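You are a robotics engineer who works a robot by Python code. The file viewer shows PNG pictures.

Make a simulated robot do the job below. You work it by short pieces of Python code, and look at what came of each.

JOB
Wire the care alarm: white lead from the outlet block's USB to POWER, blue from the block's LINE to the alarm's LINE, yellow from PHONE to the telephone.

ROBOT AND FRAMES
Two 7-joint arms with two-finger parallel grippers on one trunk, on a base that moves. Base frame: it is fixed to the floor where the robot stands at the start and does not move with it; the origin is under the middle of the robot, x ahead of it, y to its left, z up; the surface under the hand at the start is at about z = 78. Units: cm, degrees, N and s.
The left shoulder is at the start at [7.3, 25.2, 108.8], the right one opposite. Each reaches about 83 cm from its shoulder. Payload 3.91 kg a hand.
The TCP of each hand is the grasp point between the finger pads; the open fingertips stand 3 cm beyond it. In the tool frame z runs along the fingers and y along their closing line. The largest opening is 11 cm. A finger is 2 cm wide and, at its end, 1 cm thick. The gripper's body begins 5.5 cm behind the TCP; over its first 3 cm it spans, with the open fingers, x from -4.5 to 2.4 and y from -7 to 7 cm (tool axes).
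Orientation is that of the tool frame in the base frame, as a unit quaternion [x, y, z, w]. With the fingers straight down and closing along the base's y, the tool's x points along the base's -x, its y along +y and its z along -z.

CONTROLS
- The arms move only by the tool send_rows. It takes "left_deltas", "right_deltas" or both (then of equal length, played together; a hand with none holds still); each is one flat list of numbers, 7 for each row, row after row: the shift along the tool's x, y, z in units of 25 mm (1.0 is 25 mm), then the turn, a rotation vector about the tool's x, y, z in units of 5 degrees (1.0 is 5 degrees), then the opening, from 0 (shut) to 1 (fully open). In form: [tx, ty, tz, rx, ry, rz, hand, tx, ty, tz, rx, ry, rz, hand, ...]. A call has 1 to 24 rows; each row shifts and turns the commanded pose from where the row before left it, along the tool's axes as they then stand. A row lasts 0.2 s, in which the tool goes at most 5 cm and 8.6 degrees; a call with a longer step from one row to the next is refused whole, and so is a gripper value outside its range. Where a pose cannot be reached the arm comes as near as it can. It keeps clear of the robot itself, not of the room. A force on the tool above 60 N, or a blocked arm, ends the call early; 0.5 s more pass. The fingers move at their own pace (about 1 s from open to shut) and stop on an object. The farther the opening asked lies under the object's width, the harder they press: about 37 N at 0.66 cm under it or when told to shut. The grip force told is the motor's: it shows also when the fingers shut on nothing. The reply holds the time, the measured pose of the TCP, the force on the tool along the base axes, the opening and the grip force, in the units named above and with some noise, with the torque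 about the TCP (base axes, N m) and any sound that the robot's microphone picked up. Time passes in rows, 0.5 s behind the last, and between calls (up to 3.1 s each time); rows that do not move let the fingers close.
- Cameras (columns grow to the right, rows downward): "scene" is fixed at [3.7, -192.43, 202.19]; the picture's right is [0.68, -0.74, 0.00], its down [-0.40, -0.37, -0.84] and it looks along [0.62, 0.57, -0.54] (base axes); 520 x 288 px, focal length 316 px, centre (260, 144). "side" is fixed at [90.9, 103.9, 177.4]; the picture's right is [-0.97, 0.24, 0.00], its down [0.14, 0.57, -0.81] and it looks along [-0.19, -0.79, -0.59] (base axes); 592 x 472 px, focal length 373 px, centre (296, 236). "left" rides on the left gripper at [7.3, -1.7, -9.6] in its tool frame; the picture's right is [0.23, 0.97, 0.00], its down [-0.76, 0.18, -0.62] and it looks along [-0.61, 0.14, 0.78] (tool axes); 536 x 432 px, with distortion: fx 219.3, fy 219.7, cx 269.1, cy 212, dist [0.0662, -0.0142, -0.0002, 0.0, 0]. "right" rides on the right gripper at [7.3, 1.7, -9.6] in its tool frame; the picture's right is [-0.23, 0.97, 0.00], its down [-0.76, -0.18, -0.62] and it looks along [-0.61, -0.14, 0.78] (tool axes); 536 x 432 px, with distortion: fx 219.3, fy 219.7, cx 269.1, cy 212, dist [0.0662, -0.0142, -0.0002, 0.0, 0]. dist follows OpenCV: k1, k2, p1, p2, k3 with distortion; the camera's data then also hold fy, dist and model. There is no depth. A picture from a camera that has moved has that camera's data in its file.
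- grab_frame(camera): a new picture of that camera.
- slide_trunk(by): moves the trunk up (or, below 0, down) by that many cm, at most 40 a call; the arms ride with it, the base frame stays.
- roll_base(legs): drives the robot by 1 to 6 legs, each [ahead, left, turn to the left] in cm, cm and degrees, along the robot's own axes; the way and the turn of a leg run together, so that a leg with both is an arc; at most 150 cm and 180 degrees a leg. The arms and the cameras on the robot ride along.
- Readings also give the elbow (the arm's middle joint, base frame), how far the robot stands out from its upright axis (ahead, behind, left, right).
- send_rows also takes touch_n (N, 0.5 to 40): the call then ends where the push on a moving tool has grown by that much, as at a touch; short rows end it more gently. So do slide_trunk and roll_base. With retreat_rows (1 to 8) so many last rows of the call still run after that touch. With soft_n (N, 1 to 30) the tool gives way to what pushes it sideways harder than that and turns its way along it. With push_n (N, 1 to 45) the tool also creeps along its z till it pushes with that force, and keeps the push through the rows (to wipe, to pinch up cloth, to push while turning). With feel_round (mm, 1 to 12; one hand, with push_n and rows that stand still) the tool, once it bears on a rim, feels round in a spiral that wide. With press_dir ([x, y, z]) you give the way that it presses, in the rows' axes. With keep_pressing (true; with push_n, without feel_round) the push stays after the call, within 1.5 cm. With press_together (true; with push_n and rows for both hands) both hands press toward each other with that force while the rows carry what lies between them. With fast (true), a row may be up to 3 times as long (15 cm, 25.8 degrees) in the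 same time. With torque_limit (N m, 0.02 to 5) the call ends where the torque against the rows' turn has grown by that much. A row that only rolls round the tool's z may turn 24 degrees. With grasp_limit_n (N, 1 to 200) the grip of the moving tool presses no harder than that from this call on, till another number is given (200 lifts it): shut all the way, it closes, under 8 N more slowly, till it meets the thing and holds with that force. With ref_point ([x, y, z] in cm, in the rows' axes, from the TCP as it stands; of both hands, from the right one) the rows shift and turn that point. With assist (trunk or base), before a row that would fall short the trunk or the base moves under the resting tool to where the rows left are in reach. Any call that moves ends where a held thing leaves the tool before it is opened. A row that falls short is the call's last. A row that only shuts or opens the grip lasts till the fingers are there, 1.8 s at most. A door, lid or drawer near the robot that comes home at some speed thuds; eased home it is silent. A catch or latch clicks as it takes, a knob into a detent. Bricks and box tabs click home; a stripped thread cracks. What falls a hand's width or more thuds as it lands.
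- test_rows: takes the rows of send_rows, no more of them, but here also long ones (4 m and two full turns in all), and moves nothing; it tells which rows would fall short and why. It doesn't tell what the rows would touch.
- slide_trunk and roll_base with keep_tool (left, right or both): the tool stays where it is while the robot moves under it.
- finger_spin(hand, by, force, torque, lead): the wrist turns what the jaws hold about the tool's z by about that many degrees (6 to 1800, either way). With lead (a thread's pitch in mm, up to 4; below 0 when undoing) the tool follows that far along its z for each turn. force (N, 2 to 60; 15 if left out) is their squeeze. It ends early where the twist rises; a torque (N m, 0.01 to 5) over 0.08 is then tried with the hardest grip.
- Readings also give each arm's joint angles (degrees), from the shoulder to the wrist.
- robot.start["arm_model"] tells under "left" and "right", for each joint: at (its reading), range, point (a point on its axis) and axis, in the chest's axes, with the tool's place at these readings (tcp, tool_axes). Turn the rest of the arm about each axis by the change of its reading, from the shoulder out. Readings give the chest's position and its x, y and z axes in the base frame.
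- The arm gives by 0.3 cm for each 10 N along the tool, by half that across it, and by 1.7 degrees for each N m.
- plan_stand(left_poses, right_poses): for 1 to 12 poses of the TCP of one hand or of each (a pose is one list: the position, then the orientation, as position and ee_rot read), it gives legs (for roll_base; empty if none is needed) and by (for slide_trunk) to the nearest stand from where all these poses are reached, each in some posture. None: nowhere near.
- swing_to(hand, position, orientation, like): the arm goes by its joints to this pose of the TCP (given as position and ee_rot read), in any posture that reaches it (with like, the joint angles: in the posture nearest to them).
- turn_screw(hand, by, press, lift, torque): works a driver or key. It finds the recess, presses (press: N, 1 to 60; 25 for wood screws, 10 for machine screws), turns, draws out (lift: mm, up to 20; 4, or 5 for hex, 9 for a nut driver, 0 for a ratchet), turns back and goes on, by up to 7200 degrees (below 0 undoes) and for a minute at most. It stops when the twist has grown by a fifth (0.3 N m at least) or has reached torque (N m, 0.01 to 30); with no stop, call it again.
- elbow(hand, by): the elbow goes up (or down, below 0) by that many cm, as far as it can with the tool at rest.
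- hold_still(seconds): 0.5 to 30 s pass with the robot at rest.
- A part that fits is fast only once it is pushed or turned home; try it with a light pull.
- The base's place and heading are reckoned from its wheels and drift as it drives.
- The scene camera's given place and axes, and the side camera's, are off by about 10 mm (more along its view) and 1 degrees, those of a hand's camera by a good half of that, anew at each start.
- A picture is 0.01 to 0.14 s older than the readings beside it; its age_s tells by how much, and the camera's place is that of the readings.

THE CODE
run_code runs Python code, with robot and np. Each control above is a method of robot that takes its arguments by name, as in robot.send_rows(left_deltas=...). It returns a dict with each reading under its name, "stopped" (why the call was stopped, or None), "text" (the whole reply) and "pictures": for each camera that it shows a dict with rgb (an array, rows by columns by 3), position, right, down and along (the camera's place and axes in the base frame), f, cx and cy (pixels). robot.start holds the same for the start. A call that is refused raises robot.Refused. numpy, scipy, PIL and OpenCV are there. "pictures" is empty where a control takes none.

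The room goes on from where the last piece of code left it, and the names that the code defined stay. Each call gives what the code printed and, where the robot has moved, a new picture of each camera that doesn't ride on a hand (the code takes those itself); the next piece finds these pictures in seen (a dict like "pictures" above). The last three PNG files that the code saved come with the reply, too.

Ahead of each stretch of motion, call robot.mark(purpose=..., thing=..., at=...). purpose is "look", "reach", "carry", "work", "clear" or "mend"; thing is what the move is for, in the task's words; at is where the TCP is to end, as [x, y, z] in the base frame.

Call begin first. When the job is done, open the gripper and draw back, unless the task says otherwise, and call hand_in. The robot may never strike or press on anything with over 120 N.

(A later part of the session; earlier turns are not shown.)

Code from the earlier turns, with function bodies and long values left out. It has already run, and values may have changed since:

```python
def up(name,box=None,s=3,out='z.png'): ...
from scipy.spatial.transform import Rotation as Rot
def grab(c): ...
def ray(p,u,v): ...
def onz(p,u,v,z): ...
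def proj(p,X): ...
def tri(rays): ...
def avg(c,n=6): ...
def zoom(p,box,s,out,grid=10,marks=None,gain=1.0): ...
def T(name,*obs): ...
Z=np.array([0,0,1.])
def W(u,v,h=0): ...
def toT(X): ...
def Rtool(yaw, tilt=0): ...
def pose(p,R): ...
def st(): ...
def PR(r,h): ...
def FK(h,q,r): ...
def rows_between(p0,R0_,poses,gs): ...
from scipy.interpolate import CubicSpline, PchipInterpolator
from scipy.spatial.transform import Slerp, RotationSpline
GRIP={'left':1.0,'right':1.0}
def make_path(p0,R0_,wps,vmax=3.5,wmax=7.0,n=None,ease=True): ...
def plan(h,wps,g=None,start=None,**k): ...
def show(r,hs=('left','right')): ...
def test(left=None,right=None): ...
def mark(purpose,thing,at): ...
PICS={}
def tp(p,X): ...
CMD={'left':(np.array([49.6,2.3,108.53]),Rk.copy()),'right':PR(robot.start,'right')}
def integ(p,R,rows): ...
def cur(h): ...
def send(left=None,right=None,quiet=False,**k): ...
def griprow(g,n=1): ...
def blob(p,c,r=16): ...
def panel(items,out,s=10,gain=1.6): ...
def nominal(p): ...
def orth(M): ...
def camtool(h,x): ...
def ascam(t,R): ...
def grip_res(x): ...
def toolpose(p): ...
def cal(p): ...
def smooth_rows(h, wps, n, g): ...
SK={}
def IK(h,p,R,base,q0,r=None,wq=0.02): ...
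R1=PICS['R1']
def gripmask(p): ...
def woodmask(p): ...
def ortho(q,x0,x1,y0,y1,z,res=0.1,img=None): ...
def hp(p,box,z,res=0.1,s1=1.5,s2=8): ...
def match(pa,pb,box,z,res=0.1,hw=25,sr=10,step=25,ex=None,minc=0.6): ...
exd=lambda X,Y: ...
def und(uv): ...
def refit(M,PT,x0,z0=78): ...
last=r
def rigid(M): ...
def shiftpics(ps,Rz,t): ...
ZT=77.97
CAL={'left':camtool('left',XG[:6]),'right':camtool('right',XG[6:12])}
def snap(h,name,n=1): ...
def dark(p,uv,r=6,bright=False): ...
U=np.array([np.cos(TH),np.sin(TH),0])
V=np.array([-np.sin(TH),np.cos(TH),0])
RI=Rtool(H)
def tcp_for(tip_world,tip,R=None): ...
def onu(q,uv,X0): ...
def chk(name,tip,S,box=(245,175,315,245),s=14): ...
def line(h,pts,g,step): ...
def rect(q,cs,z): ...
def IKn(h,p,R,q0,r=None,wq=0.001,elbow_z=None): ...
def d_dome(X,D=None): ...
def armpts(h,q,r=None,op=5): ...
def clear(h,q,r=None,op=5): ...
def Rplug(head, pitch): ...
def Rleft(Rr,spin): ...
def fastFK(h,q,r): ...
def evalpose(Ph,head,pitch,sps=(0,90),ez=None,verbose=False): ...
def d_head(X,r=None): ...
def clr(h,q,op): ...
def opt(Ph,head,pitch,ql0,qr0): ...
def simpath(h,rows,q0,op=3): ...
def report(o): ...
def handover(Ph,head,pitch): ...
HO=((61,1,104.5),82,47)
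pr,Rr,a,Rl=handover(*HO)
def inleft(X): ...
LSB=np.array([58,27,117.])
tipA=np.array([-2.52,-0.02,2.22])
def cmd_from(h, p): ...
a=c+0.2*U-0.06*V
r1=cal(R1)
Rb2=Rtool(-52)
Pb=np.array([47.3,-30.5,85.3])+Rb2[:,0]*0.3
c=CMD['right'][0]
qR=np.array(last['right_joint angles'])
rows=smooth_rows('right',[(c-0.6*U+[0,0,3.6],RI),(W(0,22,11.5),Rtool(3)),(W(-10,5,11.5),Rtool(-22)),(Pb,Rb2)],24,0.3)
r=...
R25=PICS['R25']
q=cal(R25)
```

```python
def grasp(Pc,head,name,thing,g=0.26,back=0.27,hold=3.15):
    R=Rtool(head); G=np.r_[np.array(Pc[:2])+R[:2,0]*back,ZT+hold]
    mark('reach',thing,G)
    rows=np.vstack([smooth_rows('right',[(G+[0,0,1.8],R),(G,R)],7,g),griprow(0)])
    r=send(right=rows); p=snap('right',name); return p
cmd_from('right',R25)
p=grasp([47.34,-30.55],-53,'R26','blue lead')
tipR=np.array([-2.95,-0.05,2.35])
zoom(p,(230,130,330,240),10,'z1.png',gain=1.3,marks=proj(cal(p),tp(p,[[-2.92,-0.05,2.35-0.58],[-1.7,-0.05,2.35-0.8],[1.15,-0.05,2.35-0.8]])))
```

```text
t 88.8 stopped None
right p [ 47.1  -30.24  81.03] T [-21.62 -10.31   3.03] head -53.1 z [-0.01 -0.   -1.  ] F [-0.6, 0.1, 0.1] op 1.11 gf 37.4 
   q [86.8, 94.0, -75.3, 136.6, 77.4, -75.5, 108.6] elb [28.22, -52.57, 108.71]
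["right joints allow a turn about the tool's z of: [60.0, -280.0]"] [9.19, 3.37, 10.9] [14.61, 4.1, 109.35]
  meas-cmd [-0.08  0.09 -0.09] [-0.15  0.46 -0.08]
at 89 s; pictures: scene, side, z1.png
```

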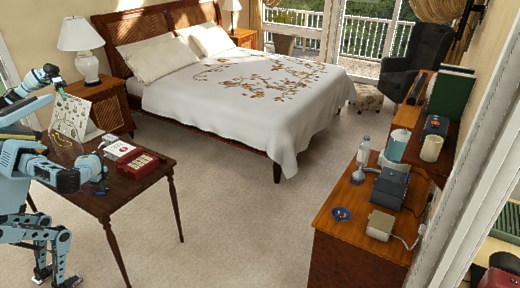

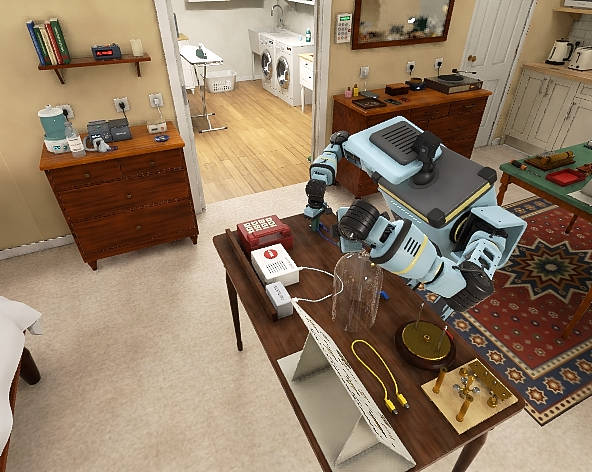

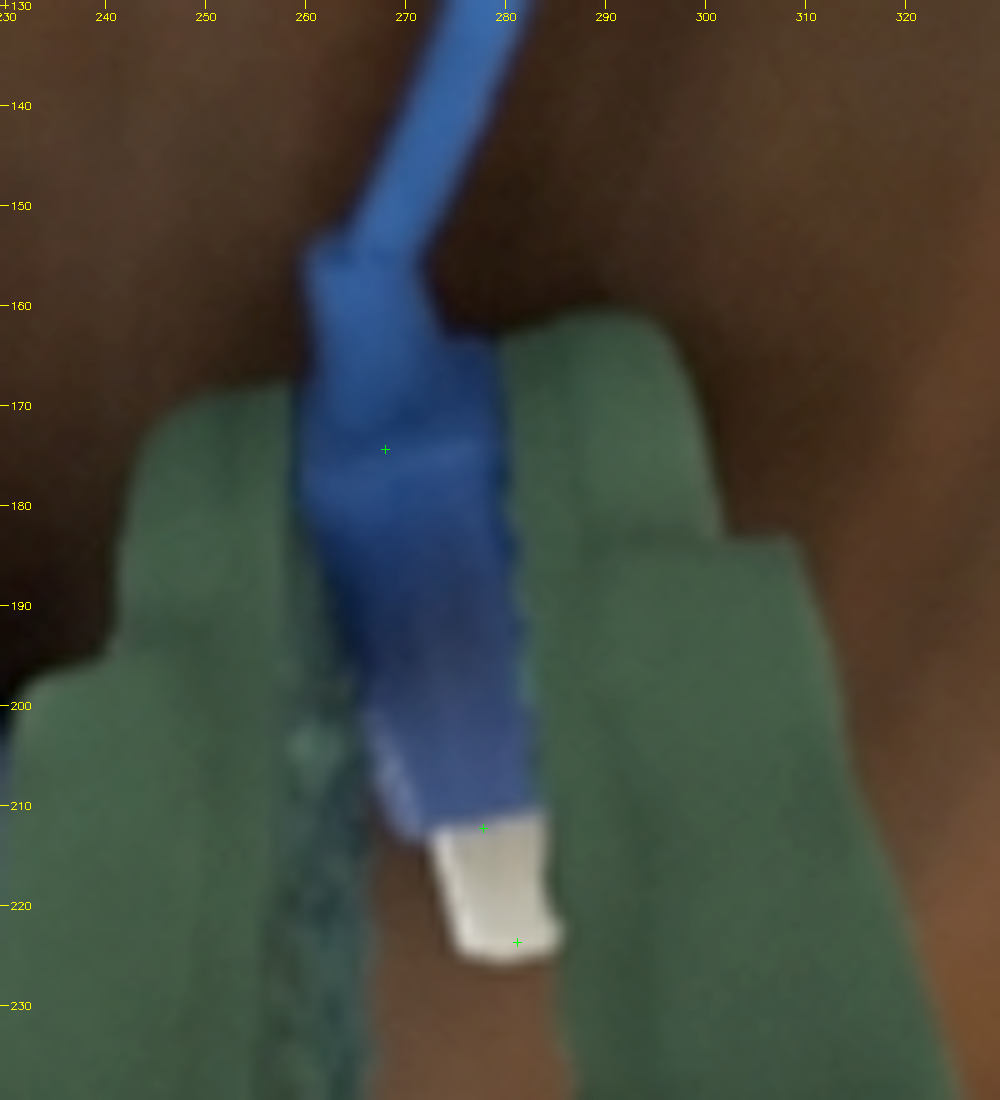

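```python
def trap_rows(h,wps,n,g,ramp=4):
    p0,R0_=cur(h)
    P=np.array([p0]+[w[0] for w in wps]);Rs=Rot.from_matrix([R0_]+[w[1] for w in wps])
    seg=[max(np.linalg.norm(P[i+1]-P[i])/3.5,np.degrees((Rs[i].inv()*Rs[i+1]).magnitude())/7,1e-3) for i in range(len(P)-1)]
    t=np.r_[0,np.cumsum(seg)]
    fp=PchipInterpolator(t,P) if len(P)>2 else (lambda s:P[0]+np.outer(s/t[-1],P[1]-P[0]))
    k=np.arange(n)+.5; w=np.minimum(1,np.minimum(k,n-k)/ramp+0.1); s=np.minimum(np.cumsum(w)/w.sum()*t[-1],t[-1])
    gs=[g]*n if np.isscalar(g) else g(n)
    return rows_between(p0,R0_,list(zip(fp(s),Slerp(t,Rs)(s).as_matrix())),gs)
def okrows(r): 
    a,b=np.linalg.norm(r[:,3:6],axis=1).max()*5,np.linalg.norm(r[:,:3],axis=1).max()*2.5; print(' max step',round(a,1),'deg',round(b,1),'cm'); return a<8.5 and b<4.9
def to_meeting(thing,rvia,name,tip,lvia=None):
    global pr,Rr,a,Rl
    pr,Rr,a,Rl=handover(*HO); pl=np.array(HO[0])+a*(2.95+3+2.0)
    qL=np.array(last['left_joint angles']); qR=np.array(last['right_joint angles'])
    mid=Slerp([0,1],Rot.from_matrix([CMD['left'][1],Rl]))(0.55).as_matrix()
    rl=np.vstack([griprow(GRIP['left'],4),trap_rows('left',[(np.array([62.5,16,115.]) if lvia is None else lvia,mid),(pl,Rl)],20,0.22)]); report(simpath('left',rl,qL))
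    rr=trap_rows('right',rvia+[(pr,Rr)],24,0,ramp=3); report(simpath('right',rr,qR))
    if not(okrows(rl) and okrows(rr) and test(left=rl,right=rr)): return
    mark('carry',thing+', to the left hand for a quarter turn',pr)
    r=send(left=rl,right=rr); print(clear('left',r['left_joint angles']),clear('right',r['right_joint angles']))
    p=snap('right','R'+name); pL1=snap('left','L'+name)
    tw=tp(p,[tip,[-1.6,tip[1],tip[2]],[-1.6,tip[1],tip[2]-0.8],[-1.6,tip[1],tip[2]+0.8]])
    zoom(pL1,(215,110,325,210),10,'z1.png',marks=proj(cal(pL1),tw),gain=1.2)
    print('body front in left tool',pL1['tool'][1].T@(tw[1]-pL1['tool'][0]))
c=CMD['right'][0]; tipR=np.array([-2.95,-0.05,2.26])
to_meeting('blue lead',[(c+[0.3,0.8,4],Rtool(-45))],'m1',tipR)
```

```text
min dome 9.5 head 7.1 err 0.0 end q [137.  14. -87.  72. 136. -72. 129.] elb [ 41.7   39.99 117.69] q6 [-98, -98, -96, -93, -89, -85, -79, -74]
 min dome 15.2 head 10.2 err 0.0 end q [108.  51. -54. 115. 100. -71.  -8.] elb [ 48.08 -39.69 104.87] q6 [-76, -81, -81, -80, -78, -75, -72, -70]
 max step 5.4 deg 1.5 cm
 max step 6.5 deg 2.2 cm
TEST 24 every row is in reach
t 94.0 stopped None
left p [ 61.7    6.32 110.23] T [-0.66 23.02 32.23] head 82.0 z [-0.1  -0.68 -0.73] F [0.2, -0.8, 0.4] op 2.42 gf 0.1 
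   q [136.9, 13.6, -86.6, 71.9, 135.1, -73.0, 129.5] elb [41.64, 39.85, 117.47]
right p [ 60.82  -0.54 106.01] T [-2.76 16.43 28.01] head 81.7 z [ 0.1   0.72 -0.69] F [-0.3, -0.8, -0.3] op 1.11 gf 36.8 
   q [109.9, 51.1, -56.3, 114.3, 100.8, -69.5, -8.3] elb [47.75, -39.82, 105.4]
["left joints allow a turn about the tool's z of: [310.0, -50.0]", "right joints allow a turn about the tool's z of: [180.0, -160.0]"] [9.19, 3.37, 10.9] [14.45, 4.16, 109.32]
  meas-cmd [-0.05 -0.05 -0.08] [0.02 0.09 0.04]
  meas-cmd [ 0.06  0.16 -0.09] [-0.29  0.19 -0.33]
{'dome': 9.4, 'head': 7.1, 'table': 23.8} {'dome': 14.6, 'head': 10.5, 'table': 21.0}
body front in left tool [ 0.02 -0.12  6.36]
at 94 s; pictures: scene, side, z1.png
```

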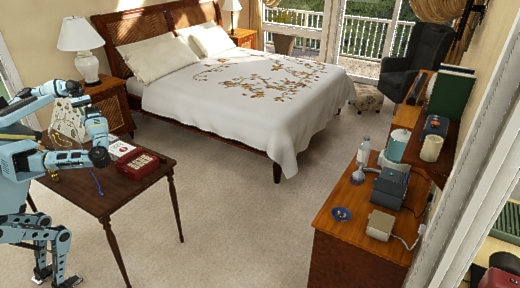

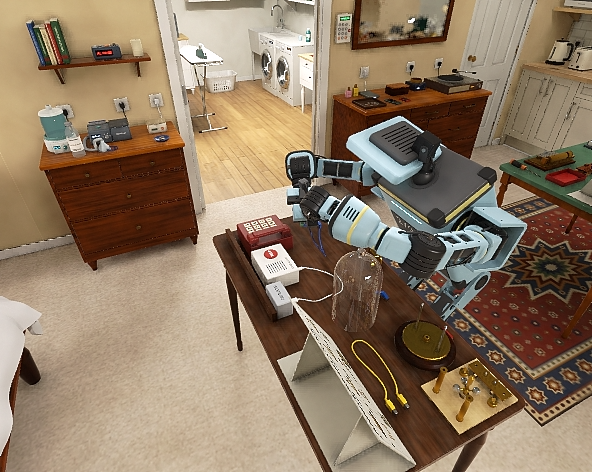

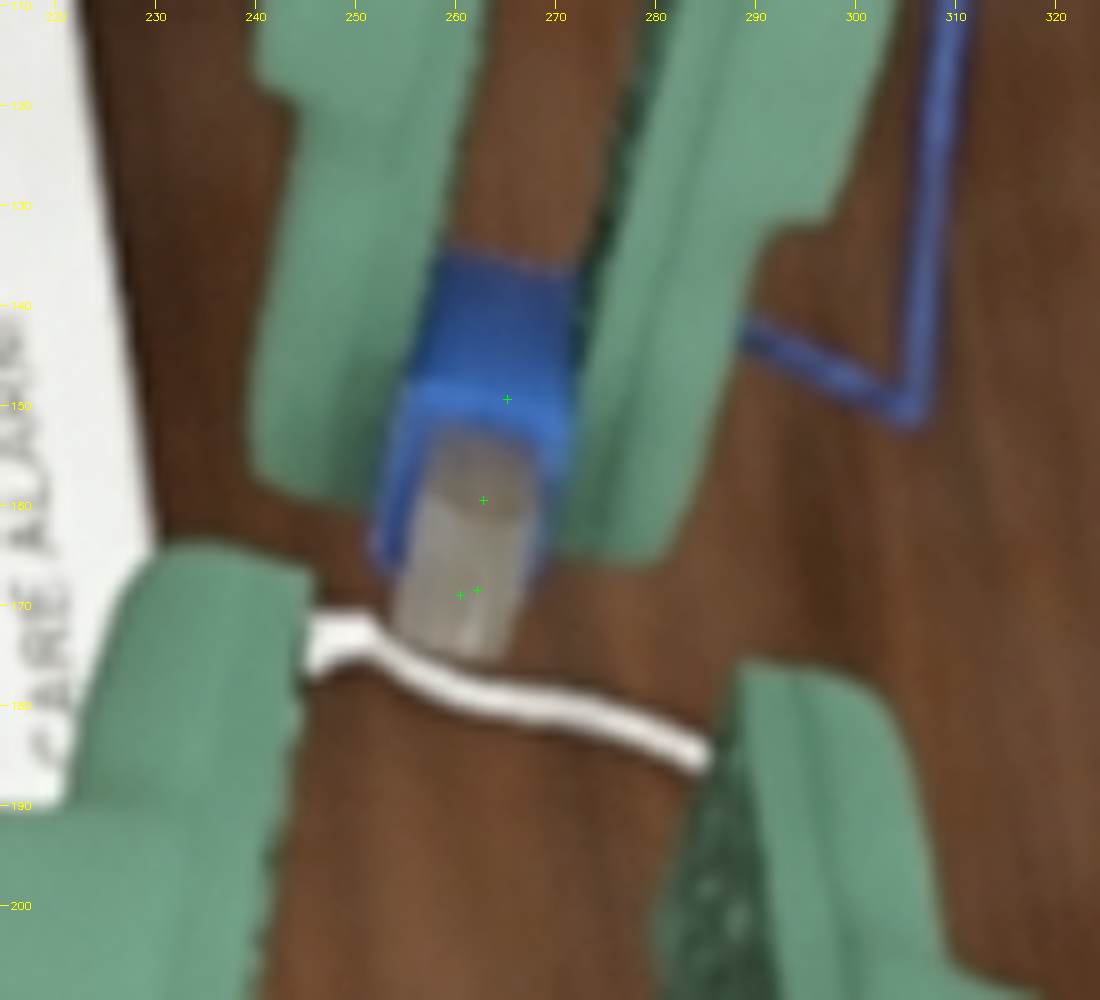

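```python
def quarter_turn(thing,name,d,thick=(0.45,0.95)):
    mark('reach',thing+', tip of its plug',CMD['left'][0]+CMD['left'][1]@d)
    rows=smooth_rows('left',[(CMD['left'][0]+CMD['left'][1]@d,CMD['left'][1])],6,0.18)
    r=send(left=np.vstack([rows,griprow(0)]))
    print('right F',r['right_contact_force'])
    if r['stopped'] or not thick[0]<r['left_opening']<thick[1]: print('check'); return False
    mark('work',thing+', a quarter turn of its plug',CMD['left'][0])
    r=send(right=griprow(0.3),quiet=True)
    w=np.array([4,8,11,13,14,13,12,9,6.]); w=w/w.sum()*90
    rl=np.array([[0,0,0,0,0,x/5,0] for x in w]); rr=np.array([[0.25/2.5/len(w),0,0.15/2.5/len(w),0,0,0,0.3]]*len(w))
    r=send(left=rl,right=rr)
    p=snap('right','R'+name); pL1=snap('left','L'+name)
    tw=tp(pL1,[[0,0,3.15],[0,0,3.15+2.8]]); print('plug axis in right tool',(tw-p['tool'][0])@p['tool'][1])
    zoom(pL1,(200,100,340,230),8,'z1.png',marks=proj(cal(pL1),tw)); zoom(p,(220,130,330,250),9,'z2.png',gain=1.5,marks=proj(cal(p),tw))
    return True
quarter_turn('blue lead','q1',np.array([0.08,-0.22,6.36-3.1]))
```

```text
t 96.3 stopped None
left p [ 61.6    4.17 108.02] T [-1.14 20.92 30.02] head 82.0 z [-0.1  -0.67 -0.73] F [-0.9, 0.1, 0.1] op 0.66 gf 37.4 
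   q [134.9, 11.2, -87.3, 72.5, 133.3, -69.8, 130.4] elb [42.61, 38.66, 116.14]
["left joints allow a turn about the tool's z of: [310.0, -50.0]"] [9.19, 3.37, 10.9] [14.44, 4.15, 109.32]
  meas-cmd [-0.05  0.09  0.04] [ 0.18  0.23 -0.03]
right F [1.4, 0.2, -1.0]
  meas-cmd [ 0.2  -0.04 -0.19] [-0.29  0.26 -0.47]
t 99.4 stopped None
left p [ 61.65   4.19 108.  ] T [-1.09 20.93 30.  ] head -7.8 z [-0.09 -0.67 -0.73] F [1.1, 0.1, 0.0] op 0.66 gf 37.3 
   q [126.3, 10.0, -74.1, 72.6, 120.2, -76.5, 45.7] elb [43.13, 38.35, 112.47]
right p [ 60.96  -0.62 105.68] T [-2.64 16.32 27.68] head 81.6 z [ 0.11  0.72 -0.68] F [-0.2, 1.2, -0.5] op 3.31 gf 0.1 
   q [109.3, 51.4, -56.8, 114.5, 100.4, -68.7, -8.5] elb [47.86, -39.87, 105.67]
["left joints allow a turn about the tool's z of: [220.0, -140.0]", "right joints allow a turn about the tool's z of: [180.0, -160.0]"] [9.19, 3.37, 10.9] [14.58, 4.07, 109.54]
  meas-cmd [-0.    0.11  0.02] [0.21 0.07 0.08]
  meas-cmd [ 0.21  0.14 -0.14] [-0.19  0.14 -0.44]
plug axis in right tool [[-1.94 -0.05  1.93]
 [ 0.86 -0.07  1.95]]
at 99 s; pictures: scene, side, z1.png, z2.png
```

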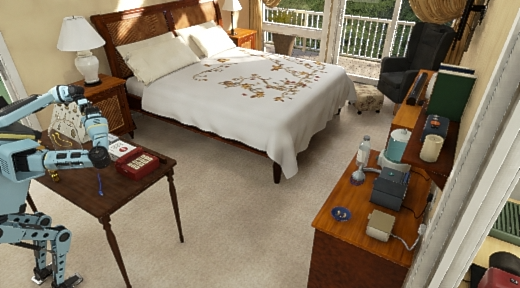

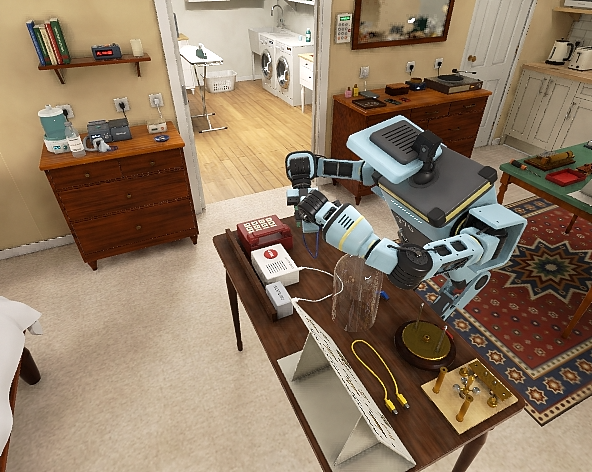

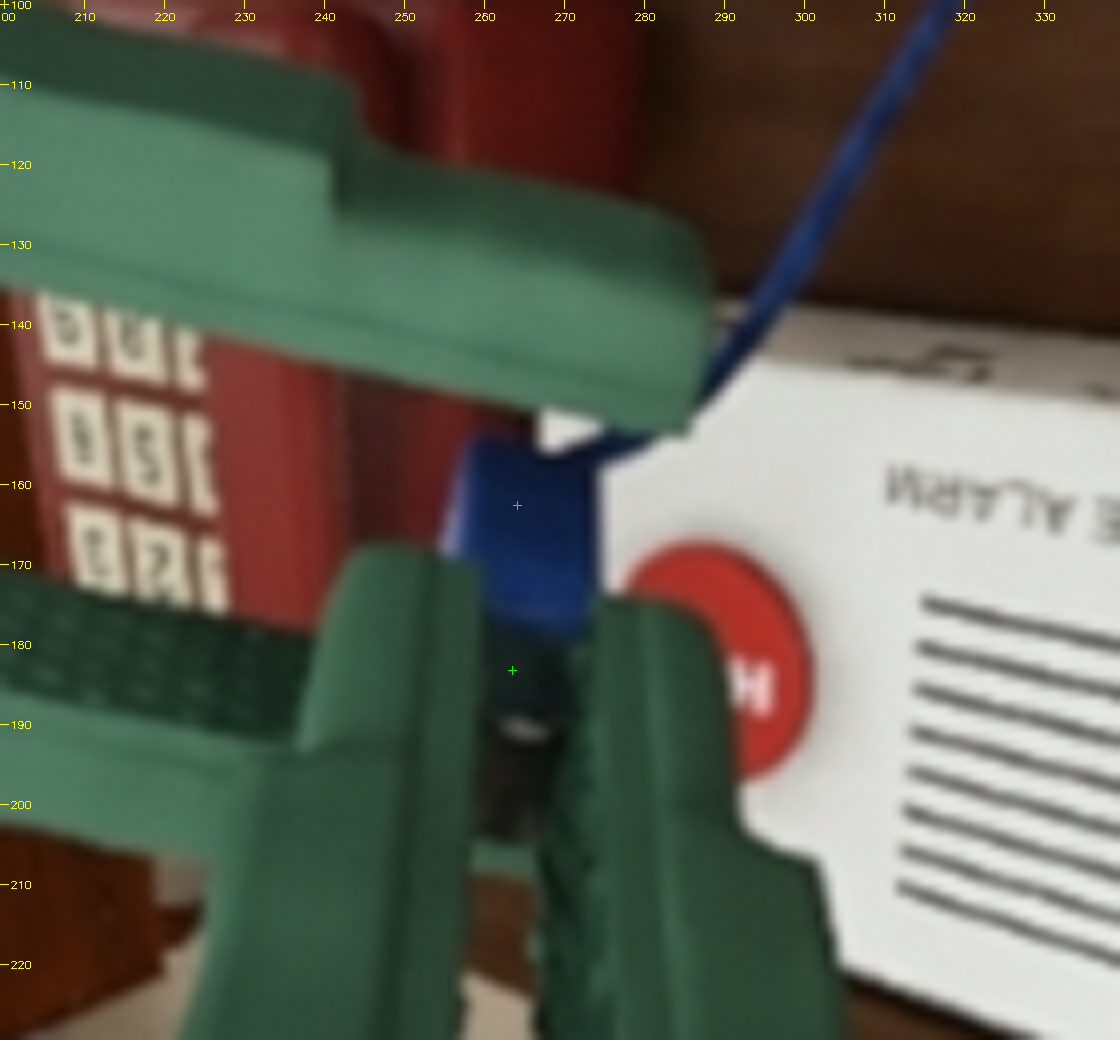

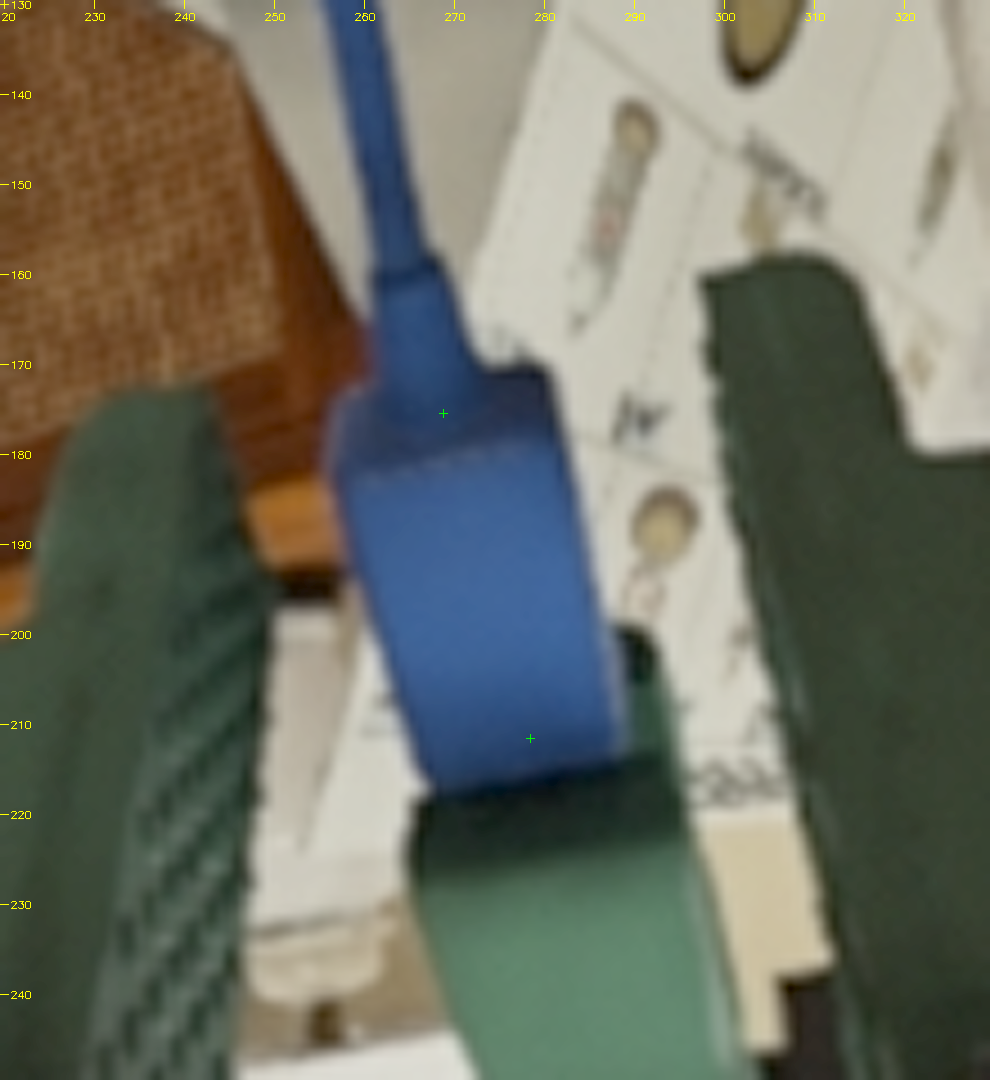

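```python
def regrip(thing,name,d):
    r=send(right=np.vstack([list(np.array(d)/2.5)+[0,0,0,0.2],griprow(0)])); print('left F',r['left_contact_force'])
    if not 1.25<r['right_opening']<1.7: print('check'); return
    mark('clear',thing+', tip of its plug',LSB)
    r=send(left=np.vstack([griprow(0.18),[0,0,-0.3,0,0,0,0.18],[0,0,-0.45,0,0,0,0.2],[0,0,-0.35,0,0,0,0.2]]),quiet=True)
    p=snap('right','R'+name); pL1=snap('left','L'+name)
    tw=tp(p,[[-3.0,-0.05,2.15],[-1.7,-0.05,2.15],[1.15,-0.05,2.15]])
    zoom(pL1,(225,120,315,200),12,'z1.png',marks=proj(cal(pL1),tw),grid=5,gain=1.2); zoom(p,(235,150,325,240),11,'z2.png',gain=1.5,marks=proj(cal(p),tw),grid=5)
    print(proj(cal(pL1),tw),proj(cal(p),tw))
regrip('blue lead','g1',[-0.2,-0.08,-0.2])
```

```text
t 100.1 stopped None
right p [ 60.94  -0.77 105.84] T [-2.68 16.18 27.84] head 81.6 z [ 0.1   0.72 -0.69] F [-1.5, 1.1, -0.3] op 1.48 gf 37.2 
   q [109.5, 51.3, -56.7, 114.2, 100.7, -69.1, -8.7] elb [47.76, -40.05, 105.81]
["right joints allow a turn about the tool's z of: [180.0, -160.0]"] [9.19, 3.37, 11.0] [14.57, 4.06, 109.54]
  meas-cmd [ 0.11  0.01 -0.26] [-0.47  0.24 -0.4 ]
left F [1.7, -0.7, 1.2]
  meas-cmd [-0.1   0.08 -0.08] [0.06 0.06 0.33]
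[[262.5  171.59]
 [262.8  162.58]
 [263.36 146.2 ]] [[281.14 221.  ]
 [277.49 206.77]
 [267.97 169.48]]
at 102 s; pictures: scene, side, z1.png, z2.png
```

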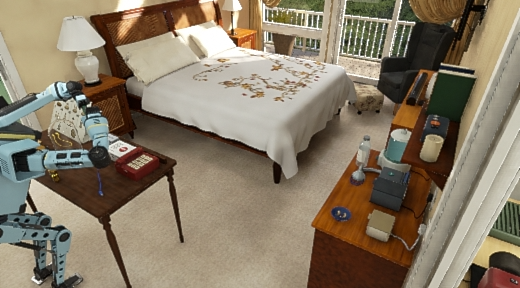

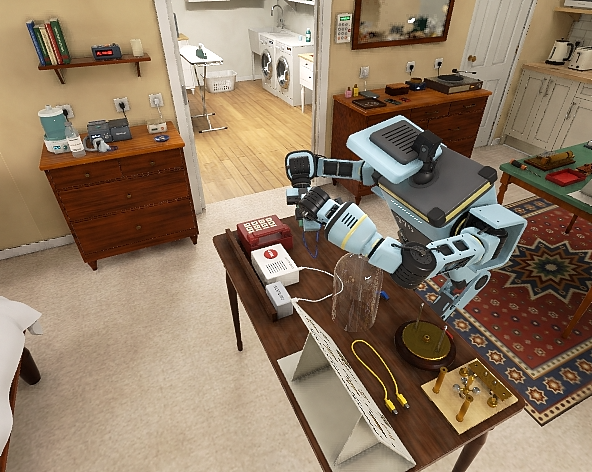

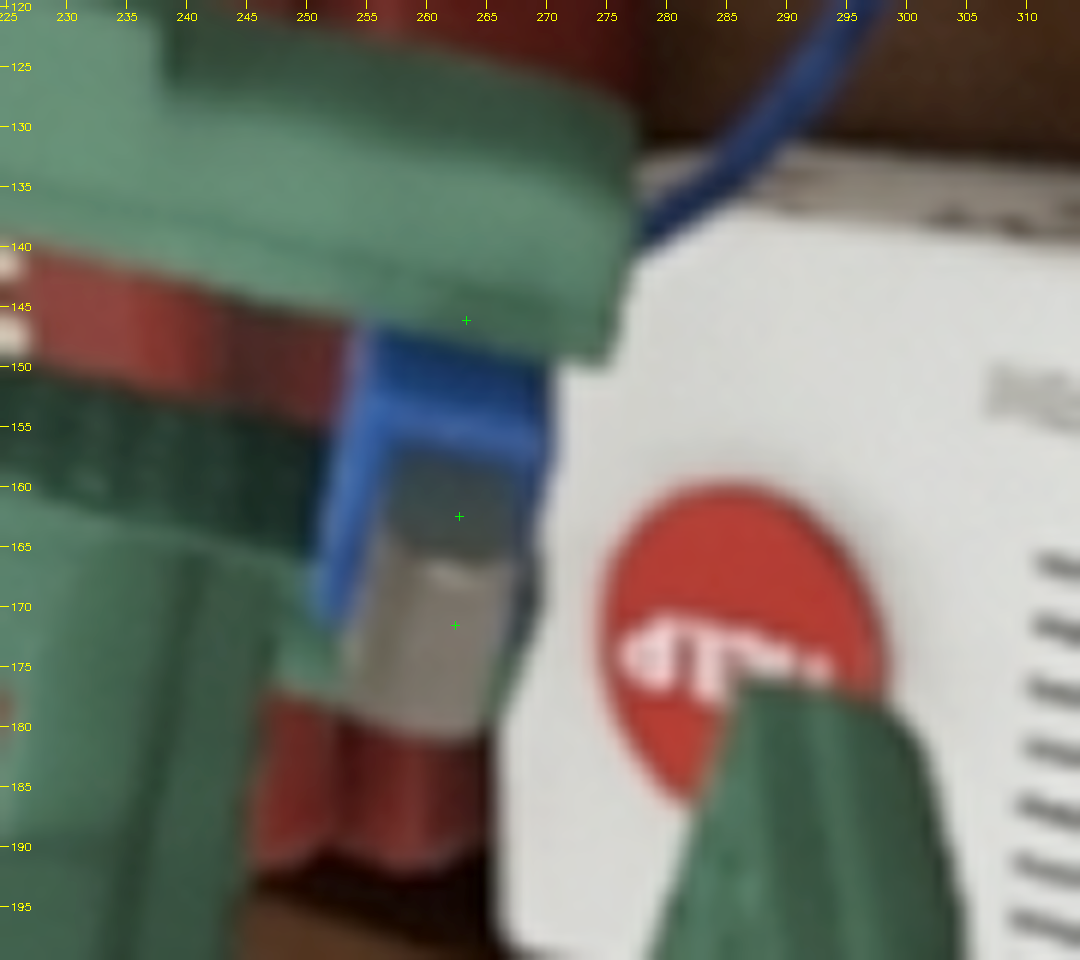

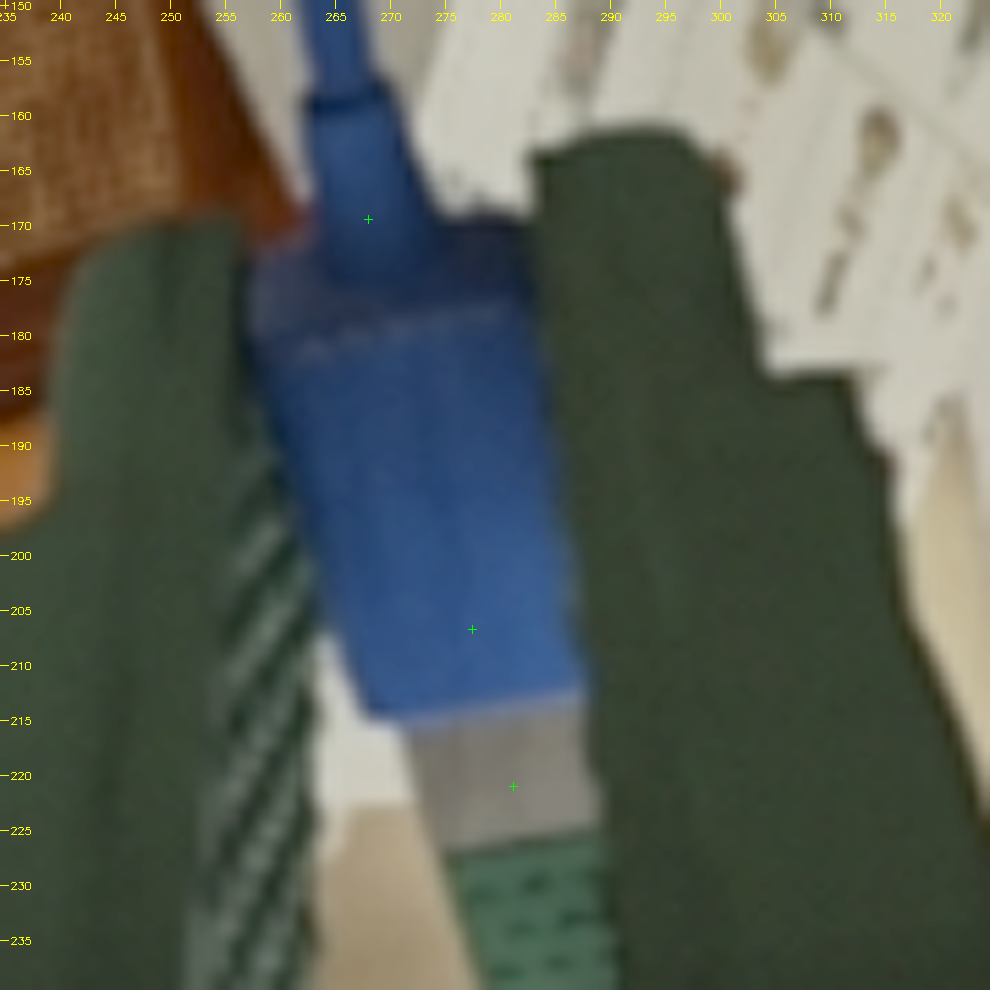

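```python
tc=ascam(*CAL['right']); print(onz(tc,278,214,2.07-0.64),onz(tc,282,225.5,2.07-0.3),onz(tc,270,179.5,2.07-0.64),onz(tc,274.3,226.8,1.77))
tipR=np.array([-3.1,-0.03,2.07])
def to_socket(thing,S,tip,vias,name,stand=0.6):
    qL=np.array(last['left_joint angles']); qR=np.array(last['right_joint angles'])
    rl=smooth_rows('left',[(np.array([62,14,114.]),CMD['left'][1]),(LSB,CMD['left'][1])],14,0.2); rl=np.vstack([rl,griprow(0.2,10)])
    P1=tcp_for(S-stand*U,tip)
    rr=smooth_rows('right',vias+[(P1-1.2*U+0.1*Z,RI),(P1,RI)],24,0); report(simpath('right',rr,qR))
    if okrows(rr) and test(left=rl,right=rr):
        mark('carry',thing,tcp_for(S+1.25*U,tip))
        r=send(left=rl,right=rr); print(clear('left',r['left_joint angles']),clear('right',r['right_joint angles']))
        p=chk(name,tip,S,box=(245,185,315,255)); zoom(p,(0,0,536,300),2,'z2.png',grid=20,gain=1.1); print(proj(cal(p),[S,tp(p,tip)[0]]))
to_socket("blue lead, to the block's LINE",SK['bLINE'],tipR,[(W(-8,13,17),Rtool(50,18)),(W(-5,20.5,8.8),Rtool(22,2)),(W(0,23.5,6.3),RI)],'R30')
```

```text
[-1.75 -0.05  1.43] [-3.1  -0.03  1.77] [0.87 0.   1.43] [-3.09 -0.58  1.77]
 min dome 4.6 head 8.6 err 0.0 end q [109.  15. -81.  74.  77. -92.  59.] elb [ 53.82 -19.69 102.02] q6 [-69, -70, -76, -85, -92, -95, -94, -92]
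 max step 6.1 deg 2.6 cm
TEST 24 every row is in reach
t 106.8 stopped None
left p [ 58.06  27.14 117.01] T [-0.48 44.15 39.01] head -7.6 z [-0.09 -0.68 -0.73] F [-0.5, 0.4, -0.6] op 2.19 gf 0.1 
   q [131.2, 34.9, -65.7, 75.2, 130.1, -98.5, 37.8] elb [35.58, 50.93, 114.88]
right p [67.47  7.99 83.52] T [ 5.32 23.62  5.52] head 10.2 z [-0.   -0.01 -1.  ] F [-0.8, -0.6, 0.0] op 1.48 gf 37.2 
   q [108.7, 14.5, -81.2, 73.3, 77.2, -92.5, 58.5] elb [53.74, -19.5, 101.96]
["left joints allow a turn about the tool's z of: [220.0, -150.0]", "right joints allow a turn about the tool's z of: [120.0, -230.0]"] [9.19, 3.37, 10.9] [14.44, 4.05, 109.37]
  meas-cmd [0.06 0.14 0.01] [0.06 0.06 0.33]
  meas-cmd [ 0.1  -0.05 -0.11] [-0.36  0.2  -0.19]
{'dome': 9.9, 'head': 10.3, 'table': 23.8} {'dome': 6.5, 'head': 18.7, 'table': 1.8}
tip-socket (u,v,h) [-0.49 -0.12 -0.26] rot err [-0.2   0.23 -0.2 ] read-pic [-0.07  0.04  0.27]
[[284.84 229.88]
 [281.74 222.73]]
at 107 s; pictures: scene, side, z1.png, z2.png
```

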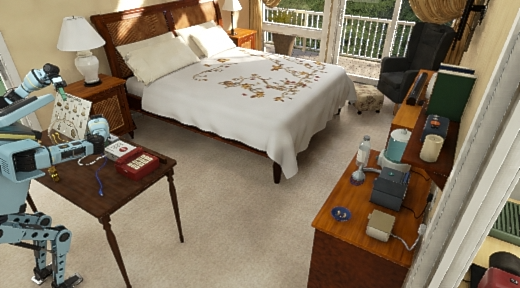

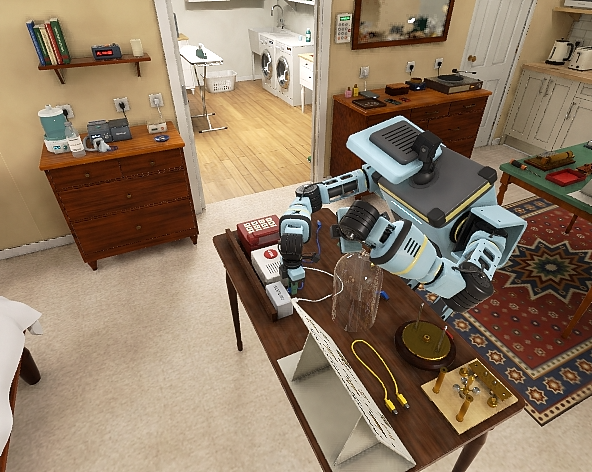

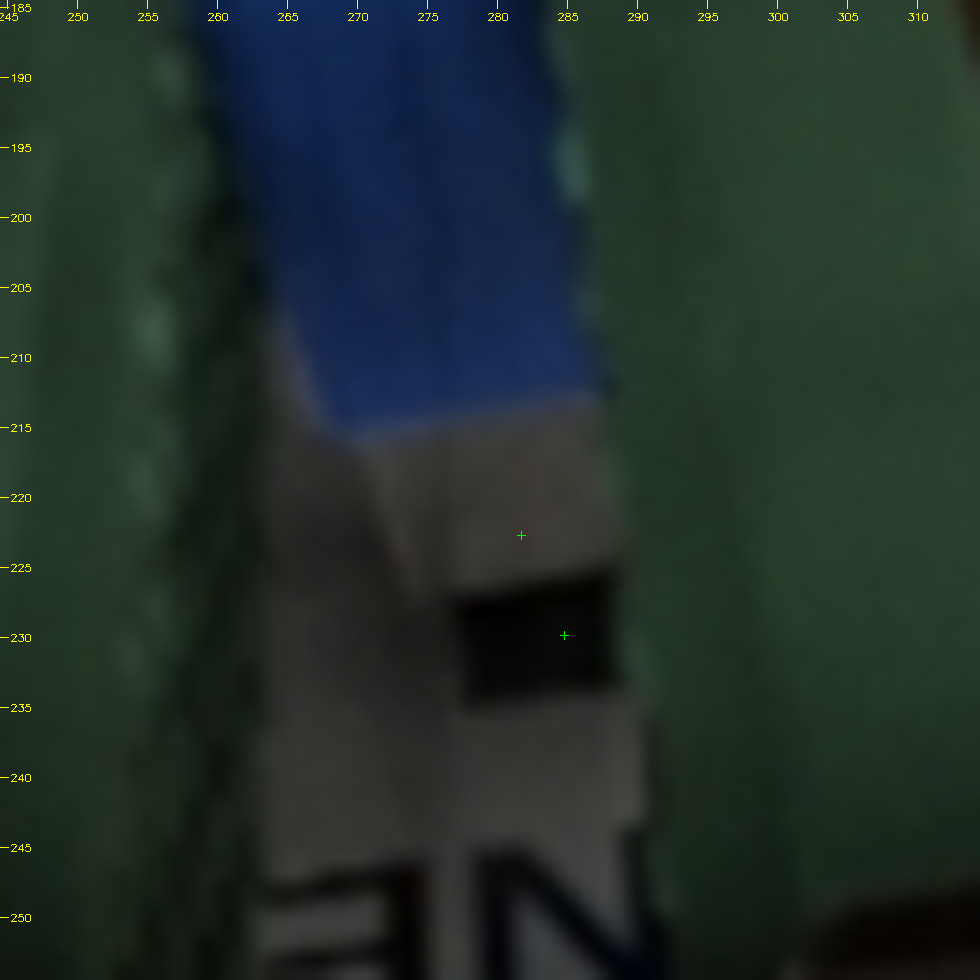

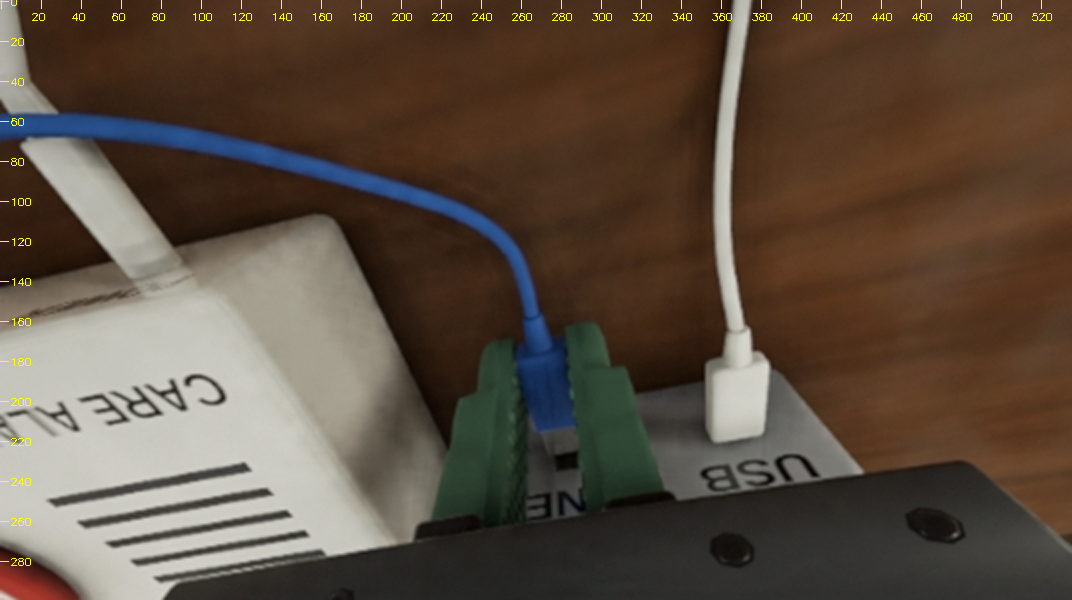

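```python
def sock_resid(p,S,corner_uv,hw=0.655,hh=0.47):
    # where the socket's upper right corner is seen against where it should be
    q=cal(p); X=onu(q,corner_uv,S); return toT(X)-toT(S)-[0,-hw,hh]
R30=PICS['R30']; res=sock_resid(R30,SK['bLINE'],(277.7,235.2)); e=toT(tp(R30,tipR)[0])-toT(SK['bLINE'])-res; print('resid',res,'tip error',e)
def push_home(thing,S,tip,e,name,depth=1.3,over=0.5):
    mark('work',thing,tcp_for(S+depth*U,tip))
    c=CMD['right'][0]; a=c+0.15*U-e[1]*V-e[2]*Z
    r=send(right=line('right',[a,a+(-e[0]-0.15+depth+over)*U],0,0.27),touch_n=22); F=np.array(r['right_contact_force']); print('F uvh',F@U,F@V,F@Z)
    p=chk(name,tip,S,box=(245,185,315,255)); return r
e[2]=-0.2
r=push_home("blue lead, into the block's LINE",SK['bLINE'],tipR,e,'R31')
```

```text
resid [ 0.    0.12 -0.06] tip error [-0.49 -0.24 -0.2 ]
t 109.3 stopped None
right p [69.18  8.49 83.7 ] T [ 7.09 23.8   5.7 ] head 10.2 z [-0.01 -0.01 -1.  ] F [-16.2, -8.2, 5.0] op 1.48 gf 37.5 
   q [109.5, 11.4, -80.8, 66.0, 77.5, -92.9, 54.2] elb [53.5, -17.8, 102.31]
["right joints allow a turn about the tool's z of: [120.0, -220.0]", 'heard: snap'] [9.18, 3.36, 10.9] [14.24, 4.0, 109.47]
  meas-cmd [-0.4  -0.2  -0.13] [-0.77  0.85 -0.19]
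F uvh -17.414114818231443 -5.140875907610692 5.0
tip-socket (u,v,h) [1.24 0.12 0.03] rot err [-0.65  0.82 -0.15] read-pic [-0.02 -0.08 -0.03]
at 109 s; pictures: scene, side, z1.png
```

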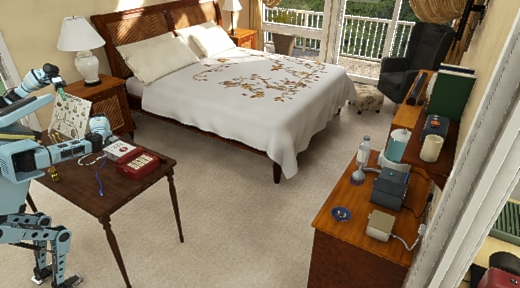

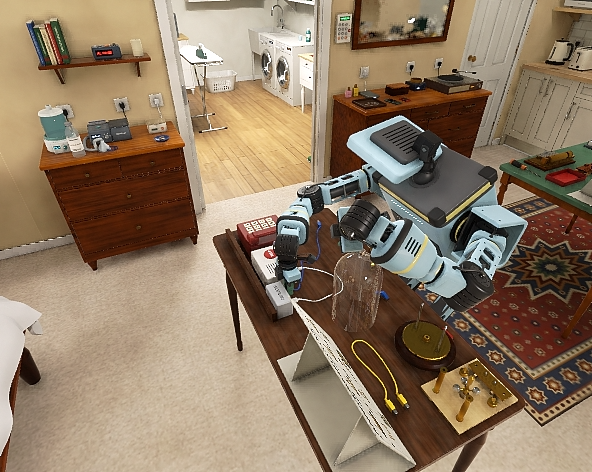

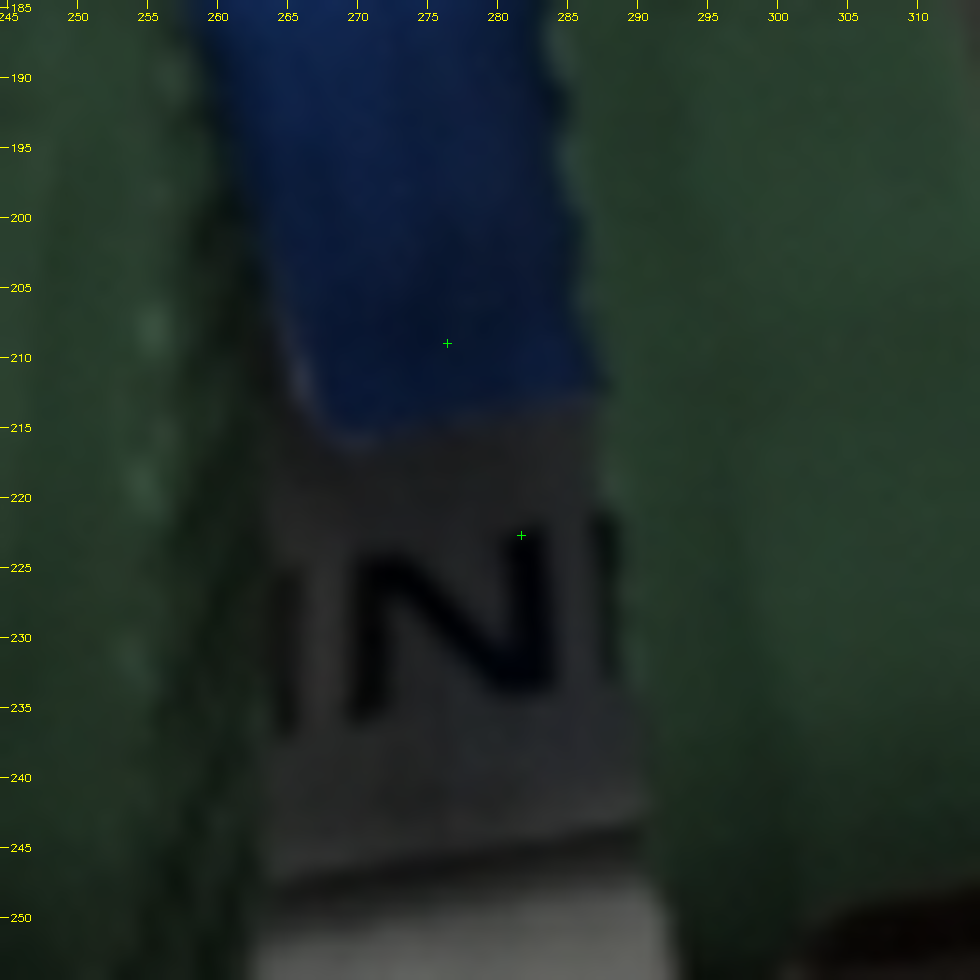

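```python
def pull_test(S,tip,name,k=25.):
    F=np.array(last['right_contact_force']); c=CMD['right'][0]; u0=toT(last['right_position'])[0]
    r=send(right=np.vstack([line('right',[c+((F@U)/k-0.1)*U+(F@V)*0.008*V+(F@Z)*0.008*Z],0,0.3),griprow(0,3)])); f=np.array(r['right_contact_force'])@U
    print('pull',f,'moved',toT(r['right_position'])[0]-u0); chk(name,tip,S,box=(245,185,315,255)); return f
pull_test(SK['bLINE'],tipR,'R32')
Sd=grab('side'); Cd=grab('scene'); zoom(Sd,(290,205,360,275),12,'z2.png',gain=1.3); zoom(Cd,(70,150,130,210),14,'z3.png',gain=1.3)
```

```text
t 110.6 stopped None
right p [69.14  8.46 83.66] T [ 7.05 23.78  5.66] head 10.2 z [ 0. -0. -1.] F [3.8, 0.7, 1.8] op 1.48 gf 36.5 
   q [109.3, 12.4, -80.6, 68.2, 76.8, -92.3, 55.4] elb [53.78, -18.47, 102.05]
["right joints allow a turn about the tool's z of: [120.0, -220.0]"] [9.2, 3.37, 11.0] [14.51, 4.15, 109.55]
  meas-cmd [ 0.34 -0.05 -0.21] [-0.23 -0.02 -0.19]
pull 3.8639349907662583 moved -0.0447584331900579
tip-socket (u,v,h) [ 1.21  0.03 -0.03] rot err [-0.19  0.08 -0.12] read-pic [-0.01  0.08  0.11]
at 111 s; pictures: scene, side, z1.png, z2.png, z3.png
```

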